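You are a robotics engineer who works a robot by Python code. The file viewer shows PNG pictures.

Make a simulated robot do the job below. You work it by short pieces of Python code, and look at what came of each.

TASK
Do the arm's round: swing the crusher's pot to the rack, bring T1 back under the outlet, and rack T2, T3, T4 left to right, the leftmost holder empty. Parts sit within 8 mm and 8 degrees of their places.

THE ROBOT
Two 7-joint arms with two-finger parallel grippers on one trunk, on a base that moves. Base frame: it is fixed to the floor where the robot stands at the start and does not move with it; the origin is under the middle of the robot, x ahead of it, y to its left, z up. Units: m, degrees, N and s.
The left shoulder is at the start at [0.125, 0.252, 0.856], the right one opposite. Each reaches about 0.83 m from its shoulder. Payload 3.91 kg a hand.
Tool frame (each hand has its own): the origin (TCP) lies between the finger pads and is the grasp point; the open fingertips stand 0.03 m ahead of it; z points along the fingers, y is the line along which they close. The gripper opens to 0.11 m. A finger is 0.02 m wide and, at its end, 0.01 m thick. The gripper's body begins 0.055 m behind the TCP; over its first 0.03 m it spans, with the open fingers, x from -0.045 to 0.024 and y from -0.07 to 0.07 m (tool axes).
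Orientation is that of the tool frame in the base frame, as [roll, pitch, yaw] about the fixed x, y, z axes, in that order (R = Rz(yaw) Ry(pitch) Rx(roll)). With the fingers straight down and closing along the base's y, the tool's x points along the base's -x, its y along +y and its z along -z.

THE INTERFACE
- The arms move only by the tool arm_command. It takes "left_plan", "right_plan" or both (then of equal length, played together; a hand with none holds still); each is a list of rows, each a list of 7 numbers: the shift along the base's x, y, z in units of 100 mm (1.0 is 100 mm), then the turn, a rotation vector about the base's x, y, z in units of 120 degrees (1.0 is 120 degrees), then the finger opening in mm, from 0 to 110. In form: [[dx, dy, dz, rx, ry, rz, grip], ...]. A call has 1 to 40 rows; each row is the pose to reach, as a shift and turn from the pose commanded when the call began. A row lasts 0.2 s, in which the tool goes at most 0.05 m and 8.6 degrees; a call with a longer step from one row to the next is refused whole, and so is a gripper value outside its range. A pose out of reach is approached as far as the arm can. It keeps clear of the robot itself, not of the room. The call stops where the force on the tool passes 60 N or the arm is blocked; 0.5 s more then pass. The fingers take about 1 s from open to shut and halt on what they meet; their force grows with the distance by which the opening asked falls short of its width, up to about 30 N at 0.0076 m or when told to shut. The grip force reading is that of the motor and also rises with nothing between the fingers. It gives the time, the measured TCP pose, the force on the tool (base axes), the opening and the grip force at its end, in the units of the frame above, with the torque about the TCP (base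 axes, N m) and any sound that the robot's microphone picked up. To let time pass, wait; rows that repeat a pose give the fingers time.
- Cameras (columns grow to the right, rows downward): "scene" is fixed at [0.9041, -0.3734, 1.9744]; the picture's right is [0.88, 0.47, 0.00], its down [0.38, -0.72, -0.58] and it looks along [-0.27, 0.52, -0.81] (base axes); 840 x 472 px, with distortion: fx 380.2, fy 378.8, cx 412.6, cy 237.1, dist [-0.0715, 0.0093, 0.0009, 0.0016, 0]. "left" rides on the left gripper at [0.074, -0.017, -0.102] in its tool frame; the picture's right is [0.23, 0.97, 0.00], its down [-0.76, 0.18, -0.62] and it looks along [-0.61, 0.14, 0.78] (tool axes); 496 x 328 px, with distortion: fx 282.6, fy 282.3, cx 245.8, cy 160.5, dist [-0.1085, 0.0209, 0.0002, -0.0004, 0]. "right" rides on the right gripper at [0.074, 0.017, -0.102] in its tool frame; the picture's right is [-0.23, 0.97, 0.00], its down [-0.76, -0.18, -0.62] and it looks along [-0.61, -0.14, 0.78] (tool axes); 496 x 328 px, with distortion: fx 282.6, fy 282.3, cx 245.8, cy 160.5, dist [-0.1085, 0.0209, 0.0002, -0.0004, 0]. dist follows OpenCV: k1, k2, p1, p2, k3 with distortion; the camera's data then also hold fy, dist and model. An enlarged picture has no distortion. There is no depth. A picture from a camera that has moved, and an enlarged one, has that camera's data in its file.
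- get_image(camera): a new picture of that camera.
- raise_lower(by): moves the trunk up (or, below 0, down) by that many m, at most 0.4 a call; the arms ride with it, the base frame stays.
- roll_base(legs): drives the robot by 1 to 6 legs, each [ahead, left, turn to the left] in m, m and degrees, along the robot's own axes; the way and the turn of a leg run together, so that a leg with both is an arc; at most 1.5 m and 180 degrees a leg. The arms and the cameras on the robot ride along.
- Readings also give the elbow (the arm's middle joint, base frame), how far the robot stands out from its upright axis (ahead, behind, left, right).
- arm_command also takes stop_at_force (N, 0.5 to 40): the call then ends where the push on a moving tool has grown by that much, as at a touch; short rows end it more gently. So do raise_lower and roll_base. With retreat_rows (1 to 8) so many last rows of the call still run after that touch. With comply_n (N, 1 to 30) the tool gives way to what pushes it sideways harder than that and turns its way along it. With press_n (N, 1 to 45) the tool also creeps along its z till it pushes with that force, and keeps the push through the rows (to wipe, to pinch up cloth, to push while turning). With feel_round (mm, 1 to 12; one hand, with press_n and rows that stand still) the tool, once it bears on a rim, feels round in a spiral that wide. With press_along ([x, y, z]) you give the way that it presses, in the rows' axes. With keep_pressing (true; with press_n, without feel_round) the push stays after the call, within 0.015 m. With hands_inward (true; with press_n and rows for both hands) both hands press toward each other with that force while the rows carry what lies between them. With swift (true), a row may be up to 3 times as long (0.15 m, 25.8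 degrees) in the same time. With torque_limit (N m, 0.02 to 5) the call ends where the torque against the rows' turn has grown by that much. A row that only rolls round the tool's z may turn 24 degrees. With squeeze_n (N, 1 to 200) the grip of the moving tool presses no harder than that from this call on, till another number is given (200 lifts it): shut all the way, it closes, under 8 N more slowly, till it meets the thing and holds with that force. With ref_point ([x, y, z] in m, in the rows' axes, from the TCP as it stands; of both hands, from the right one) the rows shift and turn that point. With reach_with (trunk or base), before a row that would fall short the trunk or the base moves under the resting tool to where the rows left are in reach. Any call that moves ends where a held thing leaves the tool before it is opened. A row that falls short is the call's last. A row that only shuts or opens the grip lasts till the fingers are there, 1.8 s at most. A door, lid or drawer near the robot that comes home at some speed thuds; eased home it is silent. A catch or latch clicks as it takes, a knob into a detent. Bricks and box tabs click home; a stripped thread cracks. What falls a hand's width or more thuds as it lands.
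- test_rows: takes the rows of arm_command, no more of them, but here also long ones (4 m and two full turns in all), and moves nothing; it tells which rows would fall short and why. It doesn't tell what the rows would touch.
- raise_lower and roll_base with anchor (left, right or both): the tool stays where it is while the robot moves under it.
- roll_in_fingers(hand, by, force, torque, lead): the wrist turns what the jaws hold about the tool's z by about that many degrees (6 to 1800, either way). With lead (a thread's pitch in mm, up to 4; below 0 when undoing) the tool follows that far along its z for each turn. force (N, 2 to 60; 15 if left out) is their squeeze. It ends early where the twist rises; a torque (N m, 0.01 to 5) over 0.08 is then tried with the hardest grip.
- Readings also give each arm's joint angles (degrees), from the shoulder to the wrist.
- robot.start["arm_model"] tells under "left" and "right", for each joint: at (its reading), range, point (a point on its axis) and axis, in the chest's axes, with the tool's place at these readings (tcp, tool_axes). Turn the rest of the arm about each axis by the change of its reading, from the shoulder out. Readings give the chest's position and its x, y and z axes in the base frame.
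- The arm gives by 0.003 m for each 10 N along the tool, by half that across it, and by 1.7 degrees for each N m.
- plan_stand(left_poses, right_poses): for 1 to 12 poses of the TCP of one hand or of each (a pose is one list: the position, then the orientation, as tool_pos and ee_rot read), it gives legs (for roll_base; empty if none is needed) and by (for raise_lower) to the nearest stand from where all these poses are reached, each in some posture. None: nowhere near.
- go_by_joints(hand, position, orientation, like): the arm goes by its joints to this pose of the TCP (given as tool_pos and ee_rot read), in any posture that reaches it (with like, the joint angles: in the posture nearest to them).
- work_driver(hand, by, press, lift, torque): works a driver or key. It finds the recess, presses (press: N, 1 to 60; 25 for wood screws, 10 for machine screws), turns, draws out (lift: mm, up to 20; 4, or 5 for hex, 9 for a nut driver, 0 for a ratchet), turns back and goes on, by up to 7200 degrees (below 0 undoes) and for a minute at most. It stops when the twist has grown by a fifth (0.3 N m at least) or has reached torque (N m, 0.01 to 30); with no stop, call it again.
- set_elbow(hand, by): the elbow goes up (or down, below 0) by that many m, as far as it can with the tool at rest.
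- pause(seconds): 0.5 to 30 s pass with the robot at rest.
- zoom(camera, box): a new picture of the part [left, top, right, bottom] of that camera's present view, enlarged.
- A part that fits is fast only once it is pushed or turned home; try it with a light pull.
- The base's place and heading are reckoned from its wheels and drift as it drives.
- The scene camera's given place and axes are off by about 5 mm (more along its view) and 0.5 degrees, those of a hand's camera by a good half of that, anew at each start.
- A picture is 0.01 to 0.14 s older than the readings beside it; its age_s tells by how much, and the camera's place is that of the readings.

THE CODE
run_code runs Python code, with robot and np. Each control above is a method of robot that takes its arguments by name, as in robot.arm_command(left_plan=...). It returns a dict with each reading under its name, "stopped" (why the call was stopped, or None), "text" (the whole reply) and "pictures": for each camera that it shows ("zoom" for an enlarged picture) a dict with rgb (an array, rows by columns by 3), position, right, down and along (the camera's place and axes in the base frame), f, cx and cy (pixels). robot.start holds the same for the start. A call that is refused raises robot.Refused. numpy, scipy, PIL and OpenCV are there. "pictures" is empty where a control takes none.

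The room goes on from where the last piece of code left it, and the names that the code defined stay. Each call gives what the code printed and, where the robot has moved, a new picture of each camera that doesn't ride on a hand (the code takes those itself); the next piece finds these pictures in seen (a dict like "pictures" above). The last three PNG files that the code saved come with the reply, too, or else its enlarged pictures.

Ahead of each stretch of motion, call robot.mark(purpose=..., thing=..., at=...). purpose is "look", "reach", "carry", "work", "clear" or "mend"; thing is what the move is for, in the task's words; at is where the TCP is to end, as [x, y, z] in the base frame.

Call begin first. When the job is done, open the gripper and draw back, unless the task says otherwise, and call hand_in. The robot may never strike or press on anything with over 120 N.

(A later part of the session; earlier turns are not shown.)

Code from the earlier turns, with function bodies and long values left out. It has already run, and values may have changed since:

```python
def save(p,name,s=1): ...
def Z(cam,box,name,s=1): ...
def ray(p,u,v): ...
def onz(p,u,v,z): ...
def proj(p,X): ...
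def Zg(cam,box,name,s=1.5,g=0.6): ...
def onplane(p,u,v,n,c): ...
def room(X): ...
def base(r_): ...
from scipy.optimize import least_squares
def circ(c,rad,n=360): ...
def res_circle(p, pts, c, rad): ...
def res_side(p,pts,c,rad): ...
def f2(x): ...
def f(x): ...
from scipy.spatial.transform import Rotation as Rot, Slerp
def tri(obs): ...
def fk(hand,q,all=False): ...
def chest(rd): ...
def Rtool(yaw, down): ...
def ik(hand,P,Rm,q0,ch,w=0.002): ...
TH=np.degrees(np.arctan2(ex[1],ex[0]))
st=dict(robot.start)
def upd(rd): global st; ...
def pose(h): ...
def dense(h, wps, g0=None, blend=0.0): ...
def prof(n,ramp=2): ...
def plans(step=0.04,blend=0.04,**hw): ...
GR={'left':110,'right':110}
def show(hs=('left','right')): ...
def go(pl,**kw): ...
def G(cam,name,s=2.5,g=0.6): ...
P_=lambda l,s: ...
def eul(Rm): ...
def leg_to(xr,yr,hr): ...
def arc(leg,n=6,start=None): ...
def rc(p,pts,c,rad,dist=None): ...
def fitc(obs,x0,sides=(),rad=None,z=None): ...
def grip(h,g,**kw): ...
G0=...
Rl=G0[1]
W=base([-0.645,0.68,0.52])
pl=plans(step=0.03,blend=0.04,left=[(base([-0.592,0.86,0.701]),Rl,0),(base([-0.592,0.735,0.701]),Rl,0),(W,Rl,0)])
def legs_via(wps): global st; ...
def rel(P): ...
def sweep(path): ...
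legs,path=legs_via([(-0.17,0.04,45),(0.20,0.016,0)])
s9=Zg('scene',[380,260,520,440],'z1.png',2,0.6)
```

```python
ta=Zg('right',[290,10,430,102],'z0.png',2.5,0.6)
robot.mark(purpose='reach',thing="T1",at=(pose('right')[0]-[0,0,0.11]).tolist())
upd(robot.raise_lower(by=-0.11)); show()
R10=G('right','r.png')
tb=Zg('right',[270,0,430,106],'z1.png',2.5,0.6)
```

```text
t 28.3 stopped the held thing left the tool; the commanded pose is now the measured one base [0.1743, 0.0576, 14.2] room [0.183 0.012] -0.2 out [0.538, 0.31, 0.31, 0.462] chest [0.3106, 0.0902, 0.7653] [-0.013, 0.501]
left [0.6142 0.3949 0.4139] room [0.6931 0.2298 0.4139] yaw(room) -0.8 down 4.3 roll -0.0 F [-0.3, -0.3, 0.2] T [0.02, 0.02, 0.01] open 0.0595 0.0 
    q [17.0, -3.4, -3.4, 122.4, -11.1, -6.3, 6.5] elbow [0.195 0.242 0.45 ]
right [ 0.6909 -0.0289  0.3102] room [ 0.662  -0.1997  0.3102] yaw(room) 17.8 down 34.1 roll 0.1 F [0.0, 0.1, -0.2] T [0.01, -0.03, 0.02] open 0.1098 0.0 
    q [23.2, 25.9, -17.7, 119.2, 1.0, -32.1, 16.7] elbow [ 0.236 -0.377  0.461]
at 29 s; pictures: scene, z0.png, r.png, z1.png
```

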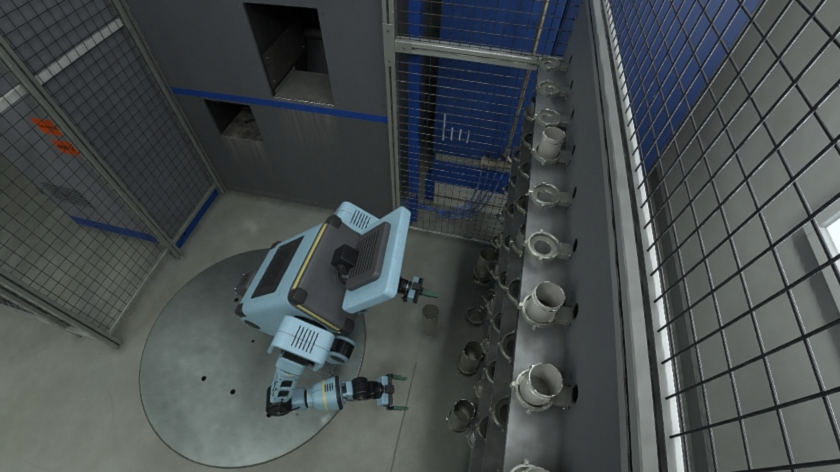

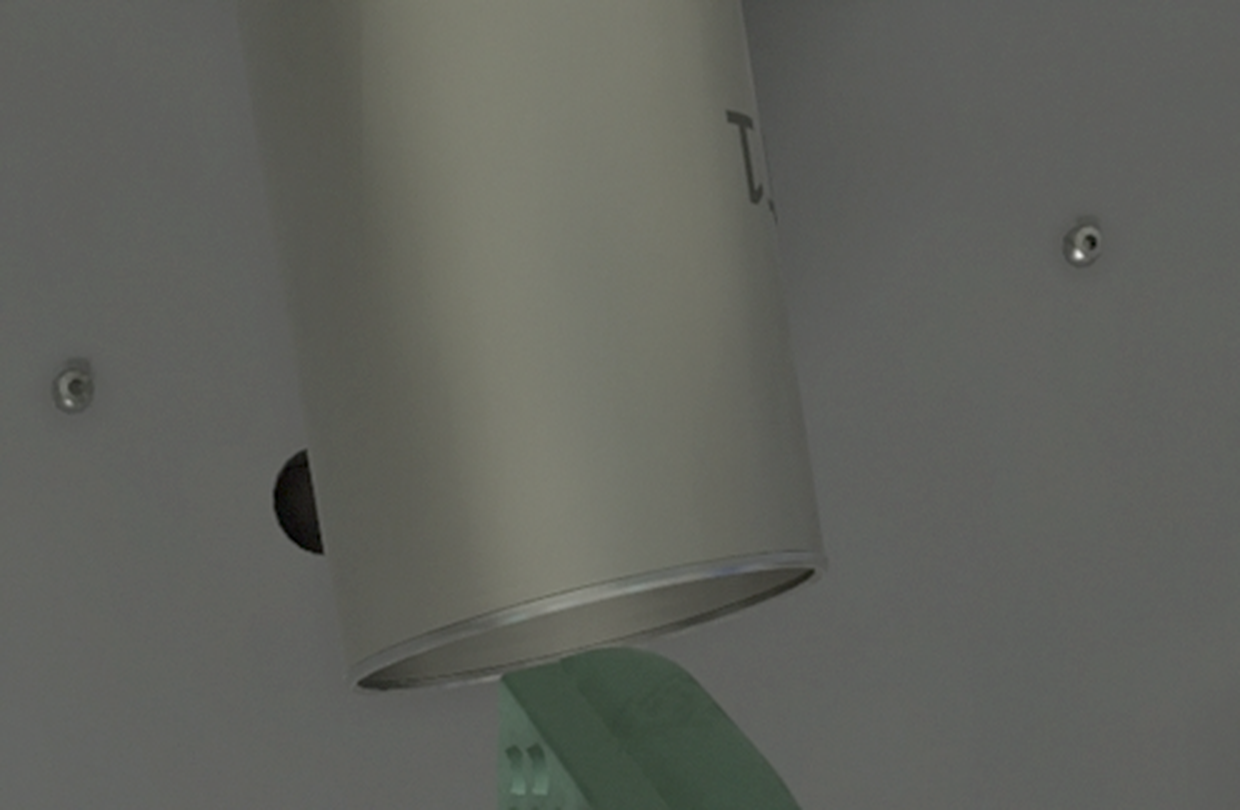

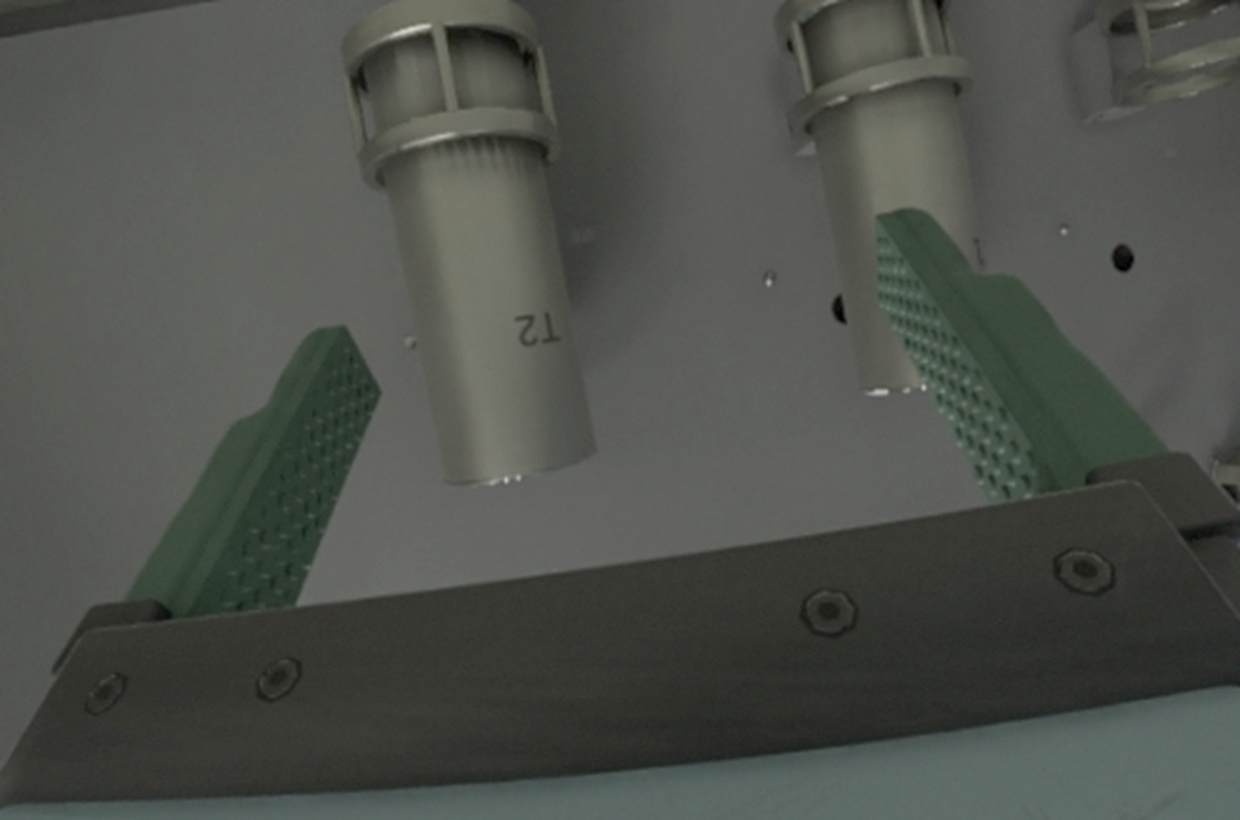

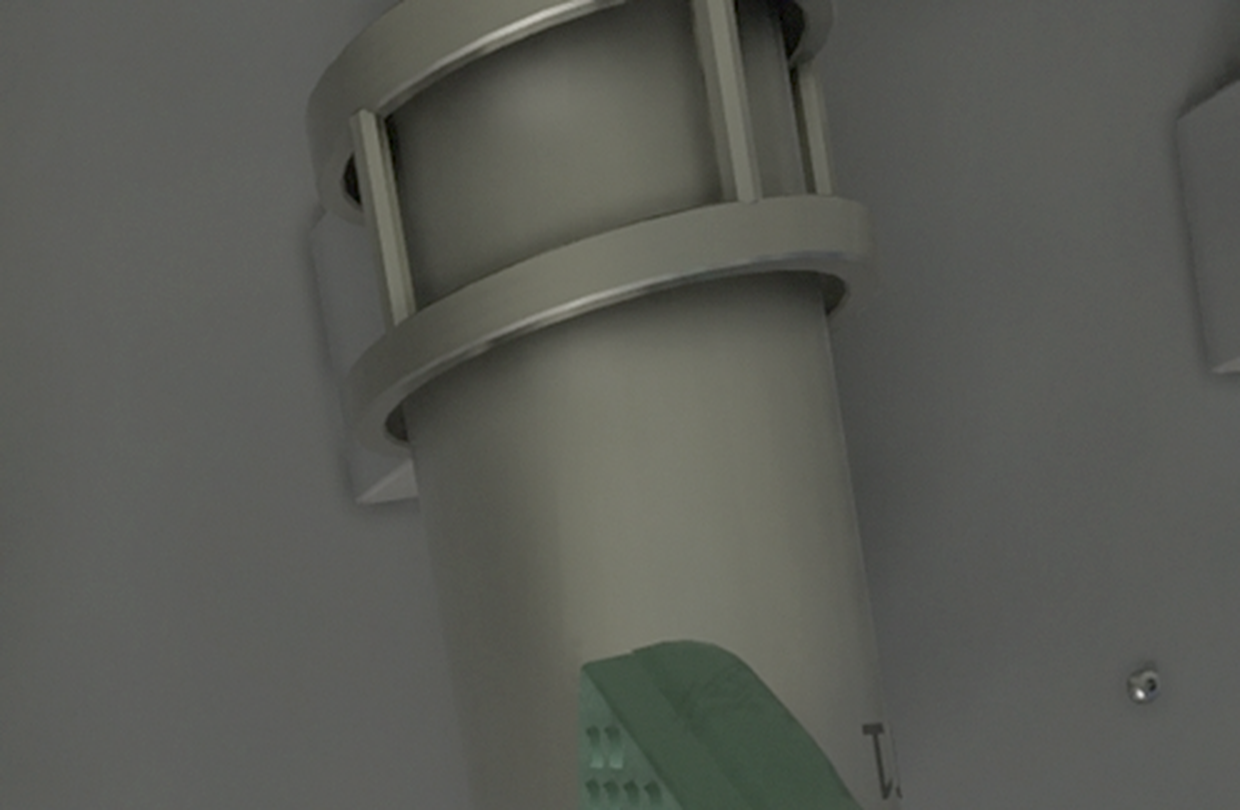

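```python
print(st['text'])
f1=Zg('scene',[395,275,470,345],'z1.png',1.5,0.6)
f2=Zg('scene',[410,300,455,340],'z2.png',1.5,0.5)
im=(255*(np.asarray(s9['rgb'])/255.)**0.6).astype(np.uint8)[0:140,290:430]
save({'rgb':im},'z3.png',7)
```

```text
t: 28.3
left_tool_pos: [0.6142, 0.3949, 0.4139]
left_ee_rot: [-179.4, 85.7, -165.8]
left_force: [-0.3, -0.3, 0.2]
left_torque: [0.02, 0.02, 0.01]
left_opening: 0.0595
left_gripper_force: 0.0
left_joint angles: [17.0, -3.4, -3.4, 122.4, -11.1, -6.3, 6.5]
left_elbow: [0.1292, 0.2826, 0.4502]
right_tool_pos: [0.6909, -0.0289, 0.3102]
right_ee_rot: [179.8, 55.9, -148.0]
right_force: [0.0, 0.1, -0.2]
right_torque: [0.01, -0.03, 0.02]
right_opening: 0.1098
right_gripper_force: 0.0
right_joint angles: [23.2, 25.9, -17.7, 119.2, 1.0, -32.1, 16.7]
right_elbow: [0.3226, -0.3061, 0.4608]
trunk travel left (down, up): [-0.013, 0.501]
robot x, y, heading: [0.1743, 0.0576, 14.2]
stands out: [0.538, 0.31, 0.31, 0.462]
chest position: [0.3106, 0.0902, 0.7653]
chest axes: [[0.6531, 0.1632, -0.7395], [-0.2424, 0.9702, 0.0], [0.7174, 0.1793, 0.6732]]
heard: thud
stopped: the held thing left the tool; the commanded pose is now the measured one
at 31 s; pictures: z1.png, z2.png, z3.png
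```

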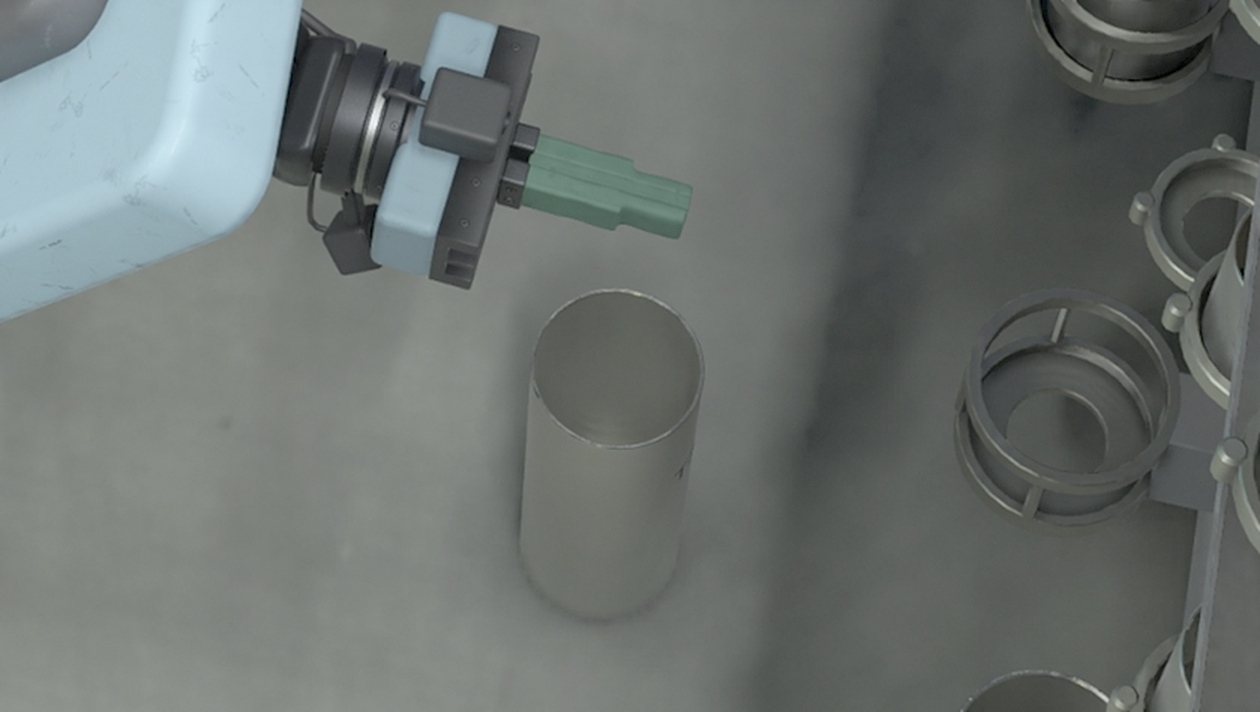

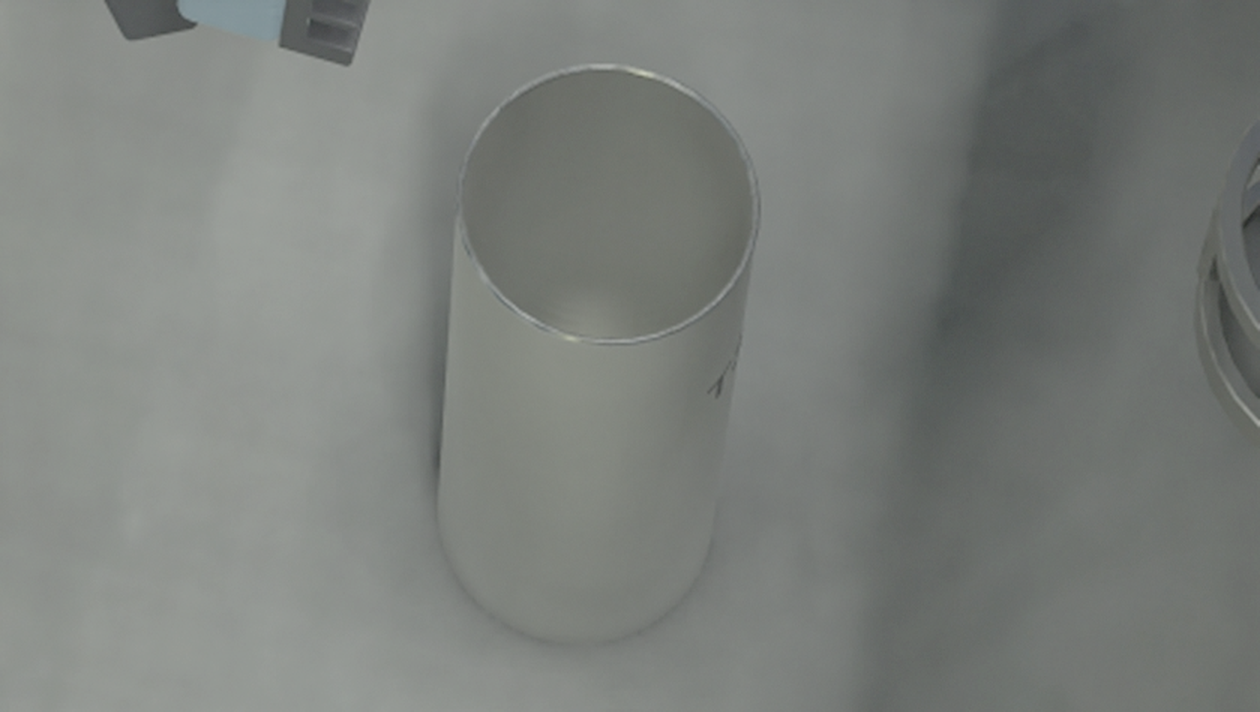

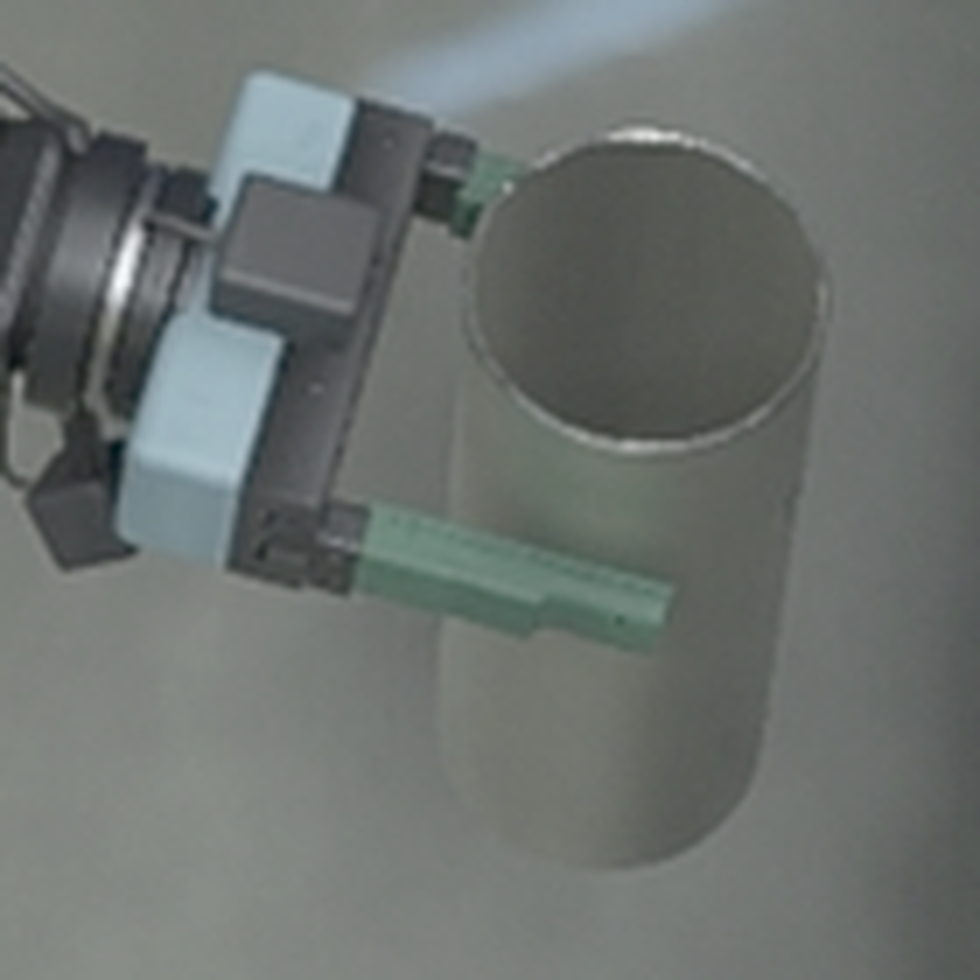

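```python
frim=P_([(457,205),(480,125),(540,77),(605,64),(680,84),(740,140),(761,210),(738,285),(680,332),(612,346),(540,328),(482,278)],1.5)
fbot=P_([(438,520),(455,575),(500,620),(580,643),(650,623),(695,578),(714,525)],1.5)
c0_=onz(f2,*frim.mean(0),0.225)
cr,_=fitc([(f2,frim)],[*c0_,0.0425],z=0.225); fitc([(f2,frim)],[*c0_,0.0425],rad=0.043); fitc([(f2,fbot)],[*c0_[:2],0,0.0425],z=0.0)
hrim=(P_([(467,285),(520,175),(645,128),(770,175),(830,290),(775,405),(650,452),(520,402)],7)+[290,0])
ch_,_=fitc([(s9,hrim)],[*onz(s9,*hrim.mean(0),0.585),0.0425],z=0.585)
hb=(P_([(445,760),(500,840),(605,872),(710,835),(762,755)],7)+[290,0]); fitc([(s9,hb)],[*ch_[:2],0.36,0.0425],z=0.36)
print('pot in hand (odom)',[0.6923+0.005,0.2302])
print('T1 odom')
t1rim=P_([(350,685),(420,637),(560,594),(700,561),(790,552),(826,568),(770,604),(680,631),(480,684),(400,693)],2.5)
t1s=[(ta,P_([(240,10),(308,450),(345,660),(742,10),(785,280),(822,540)],2.5)),(tb,P_([(412,460),(440,630),(468,800),(828,320),(862,550),(888,720)],2.5))]
fitc([(ta,t1rim)],[*base([0.909,0.016,0.358]),0.0425],t1s,rad=0.0423); fitc([(ta,t1rim)],[*base([0.909,0.016,0.358]),0.0425],t1s,z=0.358)
for ob in ([(ta,1090/2.5,242/2.5),(tb,1150/2.5,684/2.5)],): X,e=tri(ob); print('rivet',room(X),e)
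GR['left']=0
Rl=Rtool(TH-8,5)
for tilt in (5,):
    pl=plans(step=0.035,left=[(base([0.65,0.236,0.30]),Rl,110),(base([0.64,0.237,0.165]),Rl,110),(base([0.695,0.23,0.165]),Rl,110)]); print(robot.test_rows(**pl)['text'])
```

```text
room [0.6857 0.2126 0.225 ] r 0.0430 rms 0.0002 max 0.0004
room [0.6856 0.2129 0.2245] r 0.0430 rms 0.0002 max 0.0004
room [0.6842 0.2127 0.    ] r 0.0430 rms 0.0002 max 0.0003
room [0.6919 0.2108 0.585 ] r 0.0427 rms 0.0005 max 0.0007
room [0.6911 0.2096 0.36  ] r 0.0425 rms 0.0003 max 0.0005
pot in hand (odom) [0.6973, 0.2302]
T1 odom
room [0.9195 0.0385 0.3581] r 0.0423 rms 0.0008 max 0.0017
room [0.9203 0.039  0.358 ] r 0.0424 rms 0.0008 max 0.0017
rivet [1.0074 0.2486 0.2743] [0.0002649984241038143, 0.00026499842410385947]
every row is in reach
at 31 s; pictures: scene
```

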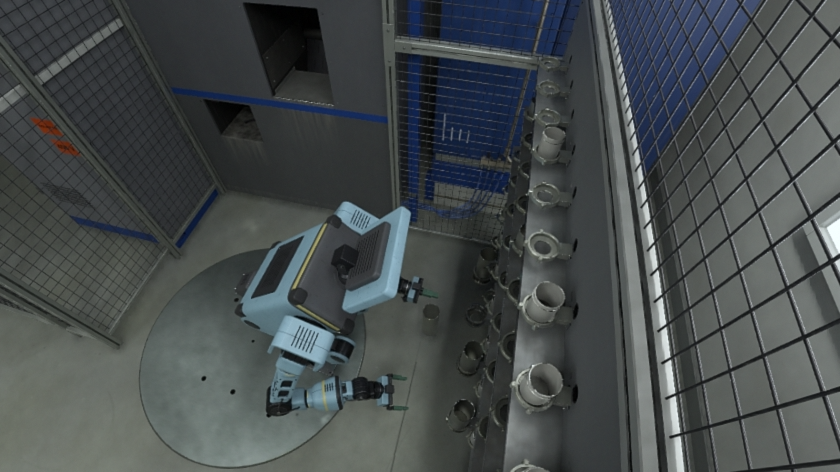

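```python
def udir(yaw): return np.array([np.cos(np.radians(yaw)),np.sin(np.radians(yaw)),0])
Cf=np.array([0.691,0.233,0.16]); Rl=Rtool(TH-12,5)
W=base(Cf-0.055*udir(-12))
GR['left']=110
pl=plans(step=0.03,left=[(W+[0,0,0.15],Rl,110),(W,Rl,110)]); print(robot.test_rows(**pl)['text'])
robot.mark(purpose='mend',thing="crusher's pot",at=base(Cf).tolist())
go(pl); show(['left'])
L11=G('left','l.png',2.5,0.6)
f3=Zg('scene',[380,290,460,345],'z1.png',1.5,0.6)
```

```text
every row is in reach
{"left joints allow a turn about the tool's z of": [120.0, -190.0]}
t 33.8 stopped None base [0.1743, 0.0576, 14.2] room [0.183 0.012] -0.2 out [0.528, 0.31, 0.345, 0.462] chest [0.3106, 0.0902, 0.7652] [-0.013, 0.501]
left [0.5547 0.3962 0.1586] room [0.6358 0.2459 0.1586] yaw(room) -11.8 down 5.3 roll -0.0 F [0.6, -0.3, 1.1] T [-0.02, 0.02, 0.0] open 0.11 0.1 
    q [30.2, 5.6, -5.8, 59.6, -6.5, 43.5, 7.9] elbow [0.268 0.292 0.422]
at 34 s; pictures: scene, l.png, z1.png
```

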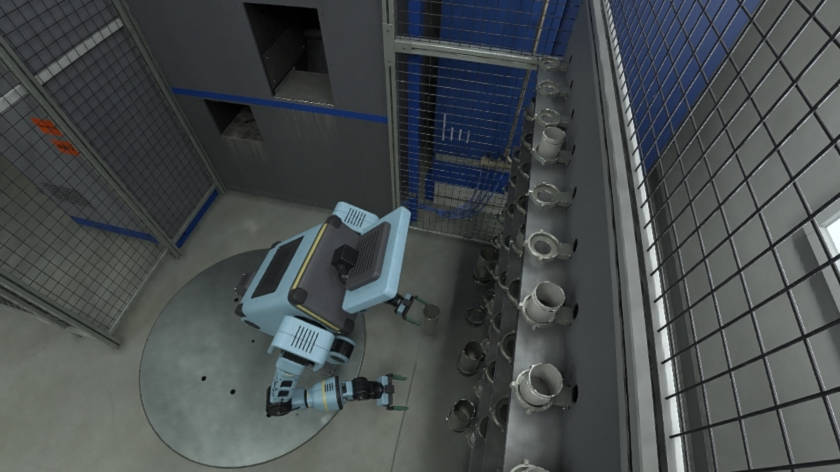

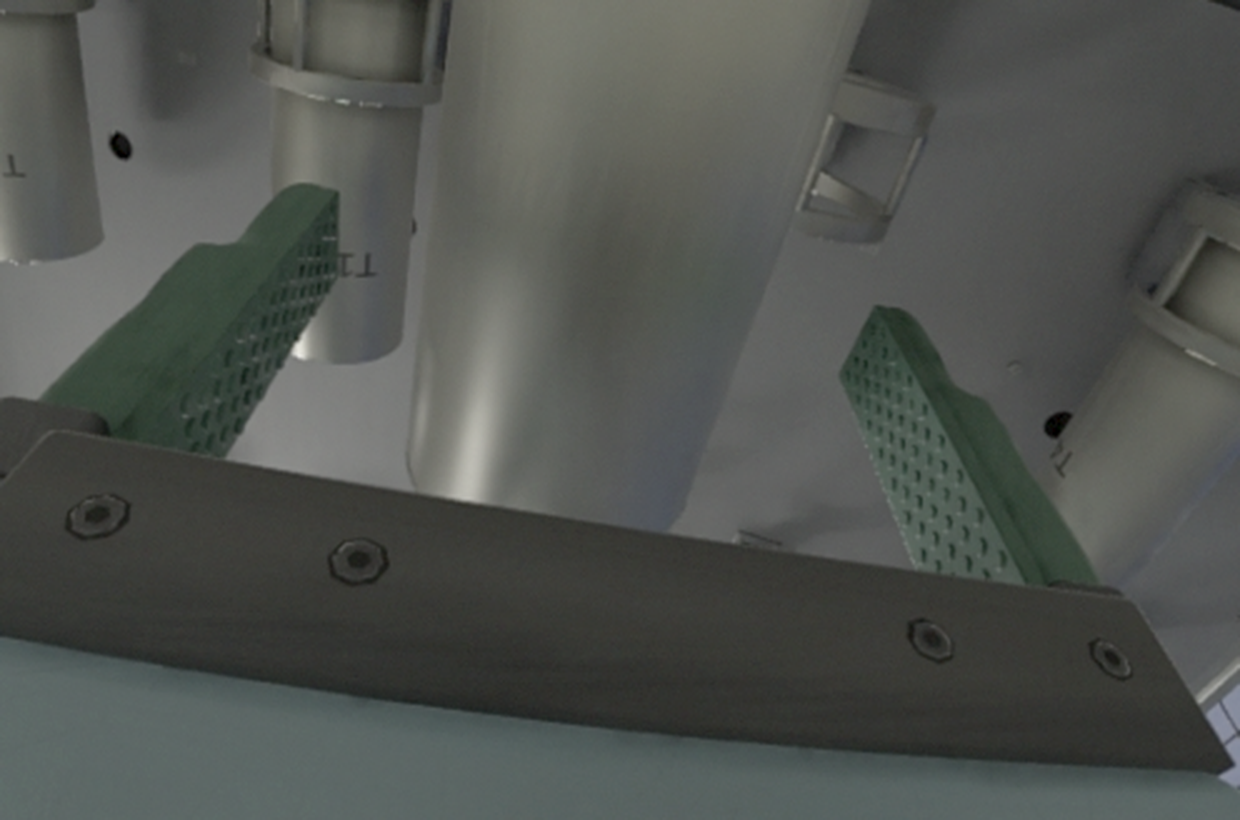

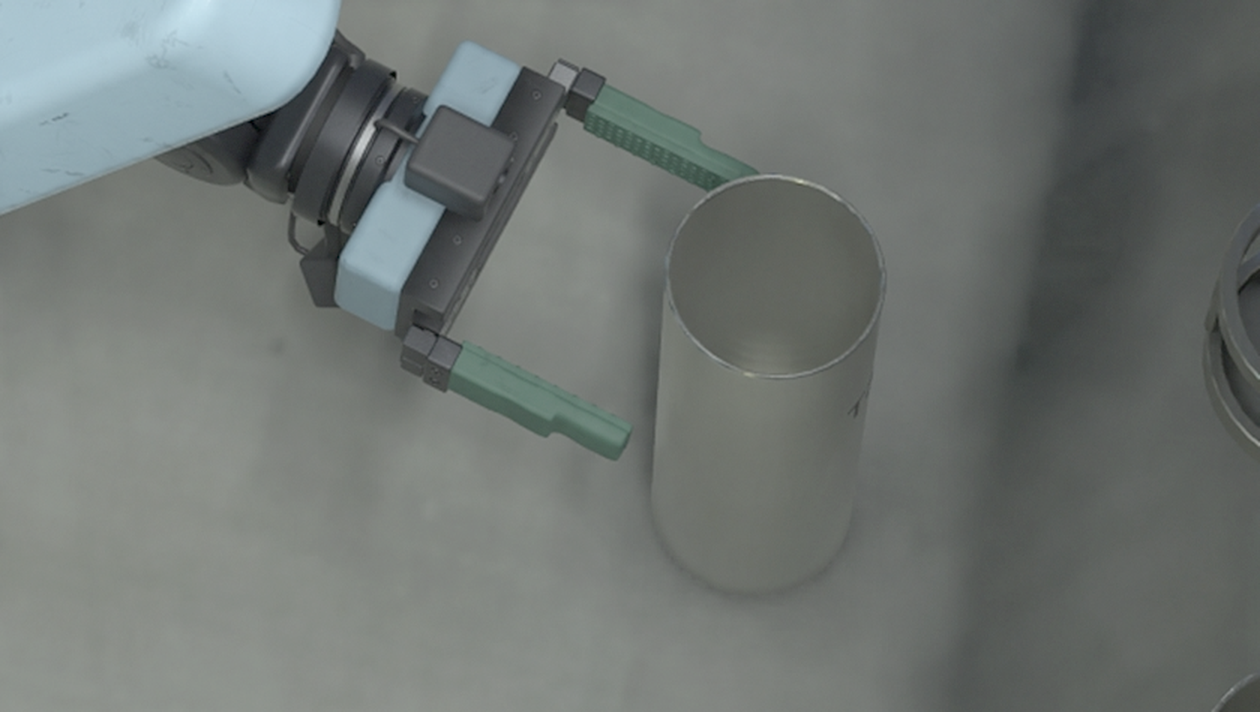

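```python
tc=Zg('left',[80,0,200,80],'z1.png',2.5,0.6)
sd=P_([(451,5),(430,230),(407,455),(866,5),(775,265),(690,490)],2.5)-0.3
def fits(obs,x0,rad=0.0423):
    s=least_squares(lambda x:sum([res_side(p,pts,x,rad) for p,pts in obs],[]),base(x0)[:2]); c=room([*s.x,0]); print('axis',c[:2],'max',np.abs(s.fun).max().round(4)); return c
c=fits([(L11,sd)],Cf)
t1s2=t1s+[(L11,P_([(272,100),(276,185),(423,110),(404,335)],2.5)-0.3)]
fits(t1s2,[0.92,0.039,0]); fits(t1s2[-1:],[0.92,0.039,0])
```

```text
axis [0.6937 0.2299] max 0.0005
axis [0.922  0.0402] max 0.0014
axis [0.9254 0.0384] max 0.0011
at 34 s; pictures: z1.png
```

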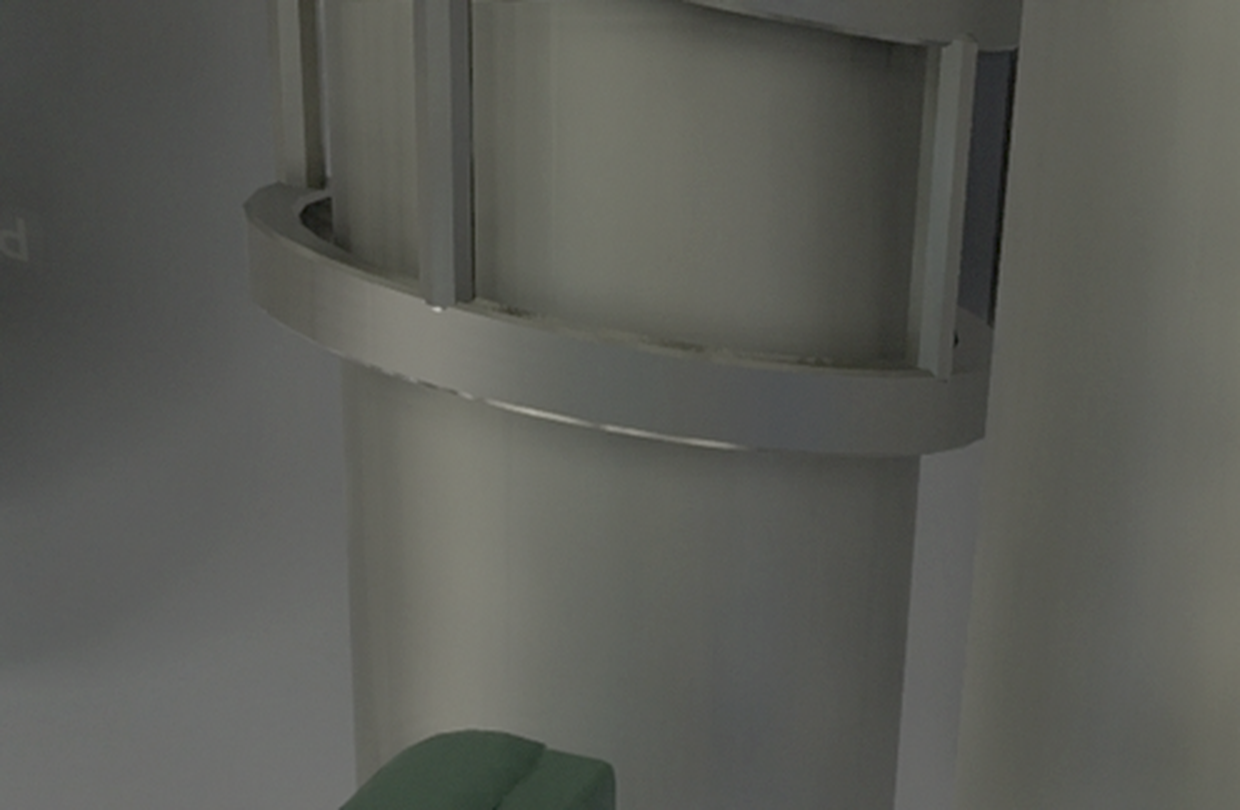

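```python
Cf=np.array([0.6932,0.2303,0.16])
W=base(Cf-0.001*udir(-12))
robot.mark(purpose='mend',thing="crusher's pot",at=W.tolist())
go(plans(step=0.02,left=[(W,Rl,110)])); show(['left'])
grip('left',0,squeeze_n=200); show(['left'])
G1=pose('left'); L12=G('left','l.png',2.5,0.6)
go({'left_plan':[[0,0,-0.015,0,0,0,0],[0,0,-0.03,0,0,0,0],[0,0,-0.03,0,0,0,0],[0,0,-0.03,0,0,0,0]]}); show(['left'])
```

```text
{"left joints allow a turn about the tool's z of": [130.0, -190.0]}
t 35.0 stopped None base [0.1743, 0.0576, 14.2] room [0.183 0.012] -0.2 out [0.552, 0.31, 0.333, 0.462] chest [0.3106, 0.0902, 0.7652] [-0.013, 0.501]
left [0.6143 0.3966 0.1606] room [0.6936 0.2314 0.1606] yaw(room) -12.1 down 4.8 roll 0.2 F [-0.5, 0.5, 0.1] T [0.01, -0.01, -0.02] open 0.11 0.1 
    q [38.7, 4.1, -6.8, 53.4, -7.0, 41.7, 7.7] elbow [0.316 0.285 0.416]
{'left_mean force': [0.02, 1.37, 0.23], 'right_mean force': [0.08, -0.19, 0.12], "left joints allow a turn about the tool's z of": [130.0, -190.0]}
t 36.2 stopped None base [0.1743, 0.0576, 14.2] room [0.183 0.012] -0.2 out [0.549, 0.31, 0.333, 0.462] chest [0.3106, 0.0903, 0.7652] [-0.013, 0.501]
left [0.6141 0.3967 0.161 ] room [0.6934 0.2316 0.161 ] yaw(room) -12.0 down 4.6 roll 0.2 F [0.6, 2.3, 0.1] T [0.03, -0.03, 0.03] open 0.0848 29.9 
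    q [38.6, 4.0, -6.6, 53.4, -6.9, 41.9, 7.5] elbow [0.316 0.285 0.416]
{'left_mean force': [-0.16, 3.51, 6.57], 'right_mean force': [-0.07, 0.19, 0.11], "left joints allow a turn about the tool's z of": [130.0, -190.0]}
t 37.1 stopped None base [0.1742, 0.0576, 14.2] room [0.183 0.012] -0.2 out [0.549, 0.31, 0.333, 0.462] chest [0.3102, 0.09, 0.7653] [-0.013, 0.501]
left [0.6142 0.397  0.1609] room [0.6936 0.2318 0.1609] yaw(room) -12.1 down 4.3 roll 0.1 F [-2.2, 4.1, 8.7] T [-0.11, 0.1, -0.07] open 0.0848 30.4 
    q [38.9, 4.0, -6.6, 52.7, -6.8, 42.5, 7.6] elbow [0.319 0.286 0.416]
at 37 s; pictures: scene, l.png
```

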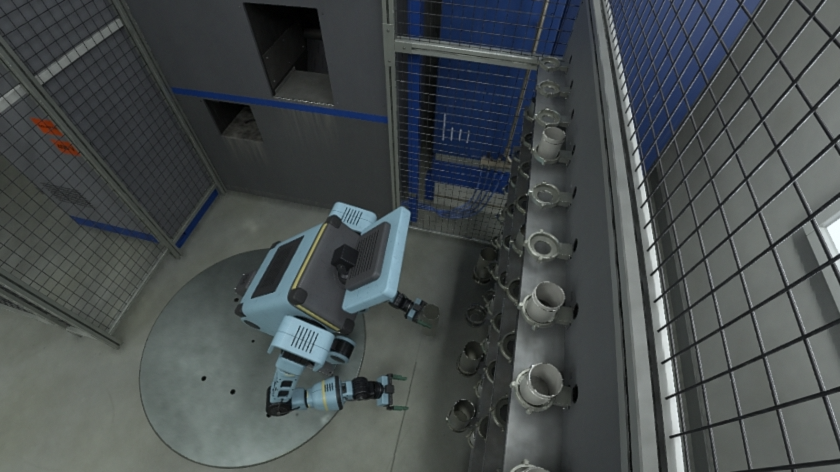

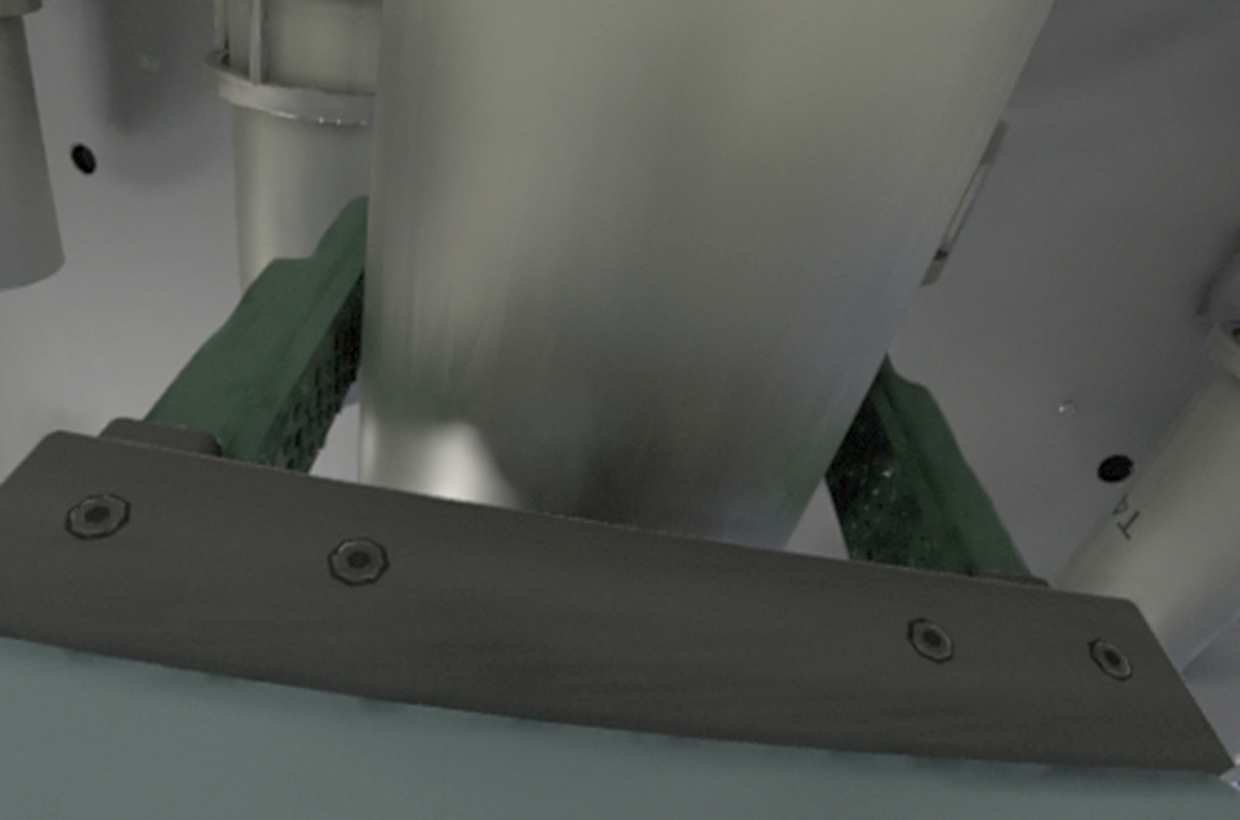

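```python
go({'left_plan':[[0,-0.005,-0.03,0,0,0,0],[0,-0.005,-0.03,0,0,0,0],[0,-0.005,-0.03,0,0,0,0]]}); show(['left'])
```

```text
{'left_mean force': [-1.48, 4.43, 13.17], 'right_mean force': [0.36, 0.23, 0.45], "left joints allow a turn about the tool's z of": [130.0, -190.0]}
t 37.9 stopped None base [0.1743, 0.0576, 14.2] room [0.183 0.012] -0.2 out [0.549, 0.31, 0.333, 0.462] chest [0.3101, 0.0899, 0.7654] [-0.013, 0.501]
left [0.6144 0.397  0.1608] room [0.6938 0.2318 0.1608] yaw(room) -11.8 down 4.0 roll 0.1 F [-0.9, 3.8, 12.2] T [-0.05, -0.15, 0.06] open 0.0848 30.3 
    q [39.2, 4.0, -6.6, 52.2, -6.8, 43.0, 7.5] elbow [0.318 0.283 0.417]
at 38 s; pictures: scene
```

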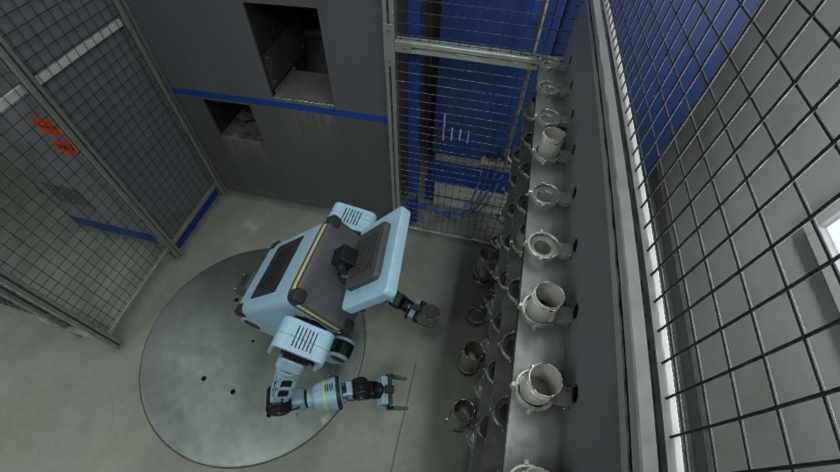

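```python
C1=np.array([0.922,0.040,0.293]); Rr=Rtool(TH+20,5)
W=base(C1-0.10*udir(20))
pl=plans(step=0.04,right=[(W,Rr,110)],left=[(pose('left')[0]+[0,0,0.006],None,0)]); print(robot.test_rows(**pl)['text'])
robot.mark(purpose='reach',thing="T1",at=base(C1).tolist())
go(pl); show()
R13=G('right','r.png',2.5,0.6)
```

```text
every row is in reach
{"left joints allow a turn about the tool's z of": [120.0, -190.0], "right joints allow a turn about the tool's z of": [50.0, -180.0]}
t 41.3 stopped None base [0.1743, 0.0576, 14.2] room [0.183 0.012] -0.2 out [0.696, 0.31, 0.331, 0.34] chest [0.3107, 0.0902, 0.7651] [-0.013, 0.501]
left [0.6144 0.395  0.1603] room [0.6933 0.2299 0.1603] yaw(room) -11.9 down 4.4 roll 0.5 F [0.1, 2.9, -0.9] T [0.16, -0.2, 0.04] open 0.0848 30.4 
    q [38.6, 3.8, -6.5, 53.2, -6.9, 42.3, 7.0] elbow [0.318 0.281 0.416]
right [0.8008 0.2105 0.2947] room [0.828  0.0048 0.2947] yaw(room) 20.2 down 5.1 roll -0.0 F [0.3, 0.4, 0.2] T [0.02, -0.01, -0.02] open 0.1098 0.1 
    q [62.4, 5.5, -50.1, 66.3, -100.5, -26.1, 120.6] elbow [ 0.438 -0.25   0.433]
at 41 s; pictures: scene, r.png
```

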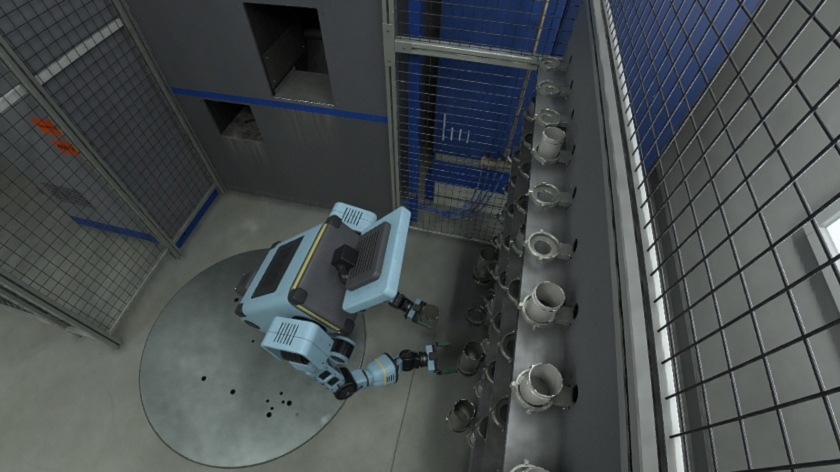

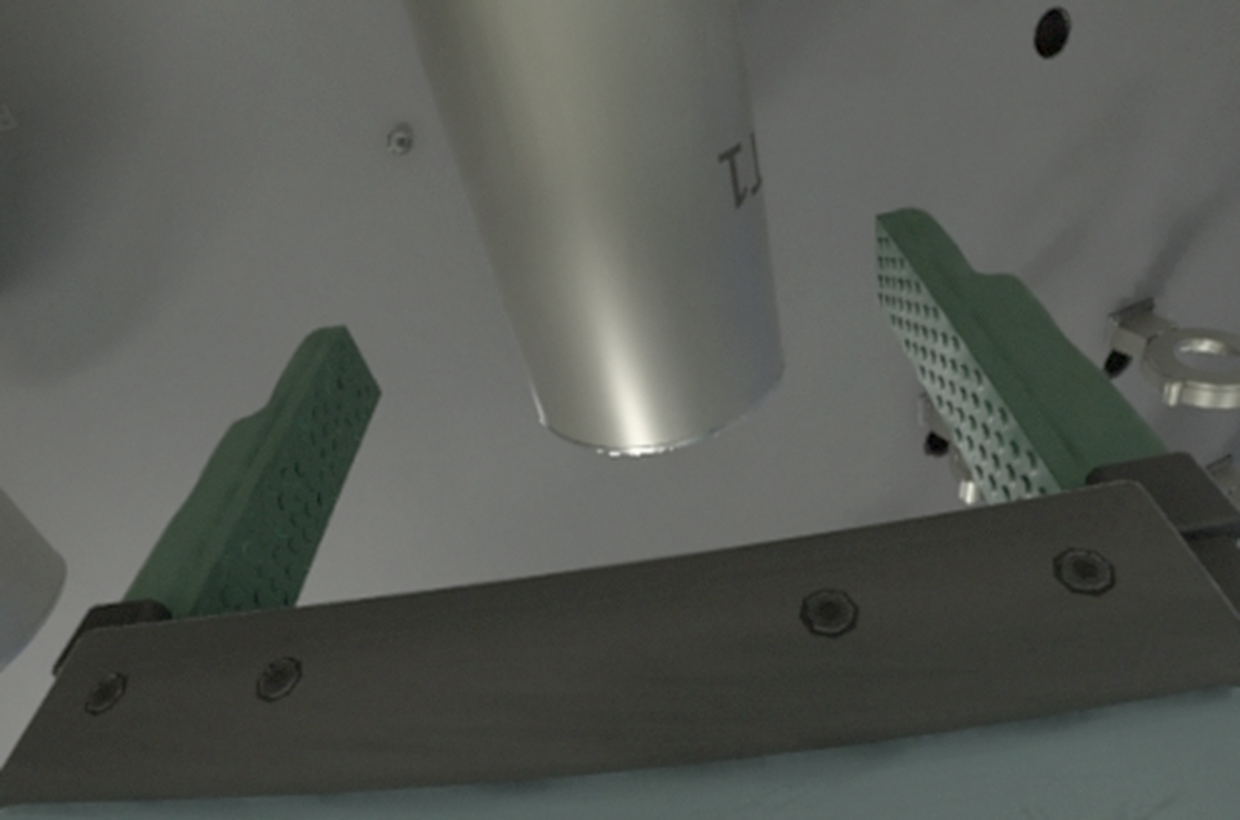

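```python
sd=P_([(409,5),(470,205),(535,400),(735,5),(762,200),(783,350)],2.5)-0.3
c=fits([(R13,sd)],C1); c=fits([(R13,sd)]+t1s2,C1)
fitc([(R13,P_([(542,424),(580,446),(630,455),(700,441),(755,407),(785,368)],2.5)-0.3)],[*base([.922,.04,.358]),.0425],[(R13,sd)],rad=0.0423)
C1=np.array([c[0],c[1],0.293]); W=base(C1-0.001*udir(20))
pl=plans(step=0.03,blend=0,right=[(W,Rr,110),(W+[0,0,0.085],Rr,110),(base([0.80,-0.02,0.38]),Rr,110),(base([0.68,-0.18,0.40]),Rtool(TH+15,5),110)]); print(robot.test_rows(**pl)['text'])
print(ik('right',W,Rr,np.array(st['right_joint angles']),chest(st)))
print(ik('left',W,Rtool(TH-18,5),np.array(st['left_joint angles']),chest(st)))
```

```text
axis [0.9221 0.039 ] max 0.0013
axis [0.9219 0.0398] max 0.0018
room [0.9209 0.0385 0.3581] r 0.0423 rms 0.0008 max 0.0017
every row is in reach
(array([  84.7273,   -9.7372,  -62.8606,   24.3387, -111.171 ,  -33.1225,  152.0826]), np.float64(1.6540643596393337e-06), np.float64(0.00032628686509575226), array([ 0.5645, -0.021 ,  0.5003]))
(array([ 69.5406, -12.6846,  -9.3906,  42.029 , -10.3038,  18.8608,   1.3593]), np.float64(1.4419358233076948e-07), np.float64(2.0233787591940224e-05), array([0.4251, 0.2983, 0.4609]))
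at 41 s; pictures: scene
```

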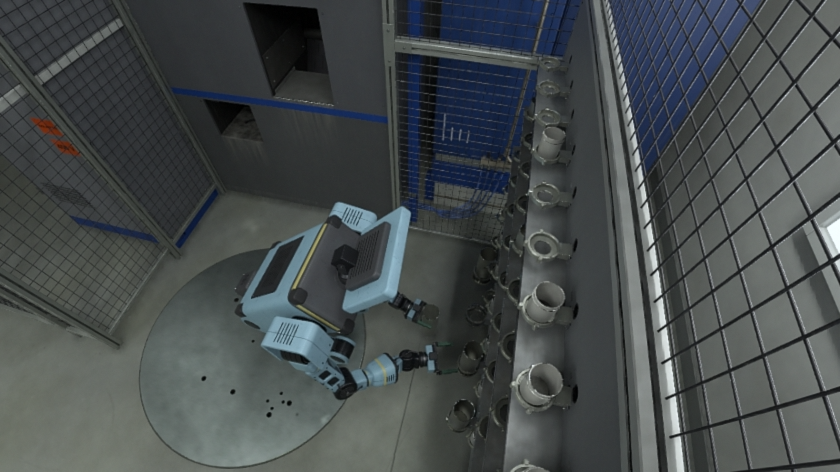

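```python
Rr=Rtool(TH+22,5); C1=np.array([0.9217,0.0393,0.293]); W=base(C1-0.002*udir(22))
robot.mark(purpose='reach',thing="T1",at=W.tolist())
go(plans(step=0.025,right=[(W,Rr,110)])); show(['right'])
if st['stopped'] is None and np.linalg.norm(pose('right')[0]-W)<0.004:
    grip('right',0); show(['right']); GT1=pose('right')
    R14=G('right','r0.png',2.5,0.6)
    W=GT1[0]+[0,0,0.085]
    robot.mark(purpose='carry',thing="T1",at=W.tolist())
    go(plans(step=0.015,right=[(W,None,0)])); show(['right'])
    R15=G('right','r.png',2.5,0.6)
    f4=Zg('scene',[430,320,510,385],'z1.png',1.5,0.6)
```

```text
{"right joints allow a turn about the tool's z of": [20.0, -340.0]}
t 43.0 stopped None base [0.1743, 0.0576, 14.2] room [0.183 0.012] -0.2 out [0.79, 0.31, 0.332, 0.314] chest [0.3107, 0.0903, 0.7651] [-0.013, 0.501]
right [0.8815 0.2654 0.2909] room [0.9198 0.0379 0.2909] yaw(room) 21.9 down 5.0 roll 0.1 F [0.0, 0.3, -0.2] T [-0.01, -0.01, -0.01] open 0.1098 0.1 
    q [85.0, -8.2, -65.4, 25.7, -111.3, -32.7, 154.3] elbow [ 0.544 -0.172  0.498]
{'left_mean force': [0.44, 1.71, -0.21], 'right_mean force': [-0.66, 1.15, 0.3], "right joints allow a turn about the tool's z of": [20.0, -340.0]}
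t 44.1 stopped None base [0.1743, 0.0576, 14.2] room [0.183 0.012] -0.2 out [0.785, 0.31, 0.332, 0.314] chest [0.3107, 0.0904, 0.7651] [-0.013, 0.501]
right [0.8814 0.2672 0.2915] room [0.9202 0.0397 0.2915] yaw(room) 21.9 down 5.0 roll 0.1 F [-1.1, 2.4, 0.5] T [0.05, 0.02, -0.01] open 0.0838 29.1 
    q [85.0, -8.3, -65.5, 25.7, -111.3, -32.7, 154.3] elbow [ 0.544 -0.168  0.497]
{"right joints allow a turn about the tool's z of": [70.0, -320.0]}
t 46.1 stopped None base [0.1743, 0.0576, 14.2] room [0.183 0.012] -0.2 out [0.784, 0.31, 0.332, 0.313] chest [0.3111, 0.0904, 0.7649] [-0.013, 0.501]
right [0.8799 0.2667 0.3777] room [0.9186 0.0396 0.3777] yaw(room) 21.9 down 5.1 roll -0.0 F [0.4, -0.2, -8.3] T [-0.03, 0.05, 0.02] open 0.0838 30.1 
    q [71.5, -4.7, -37.0, 61.5, -84.9, -12.6, 96.8] elbow [ 0.493 -0.196  0.461]
at 46 s; pictures: scene, r0.png, r.png, z1.png
```

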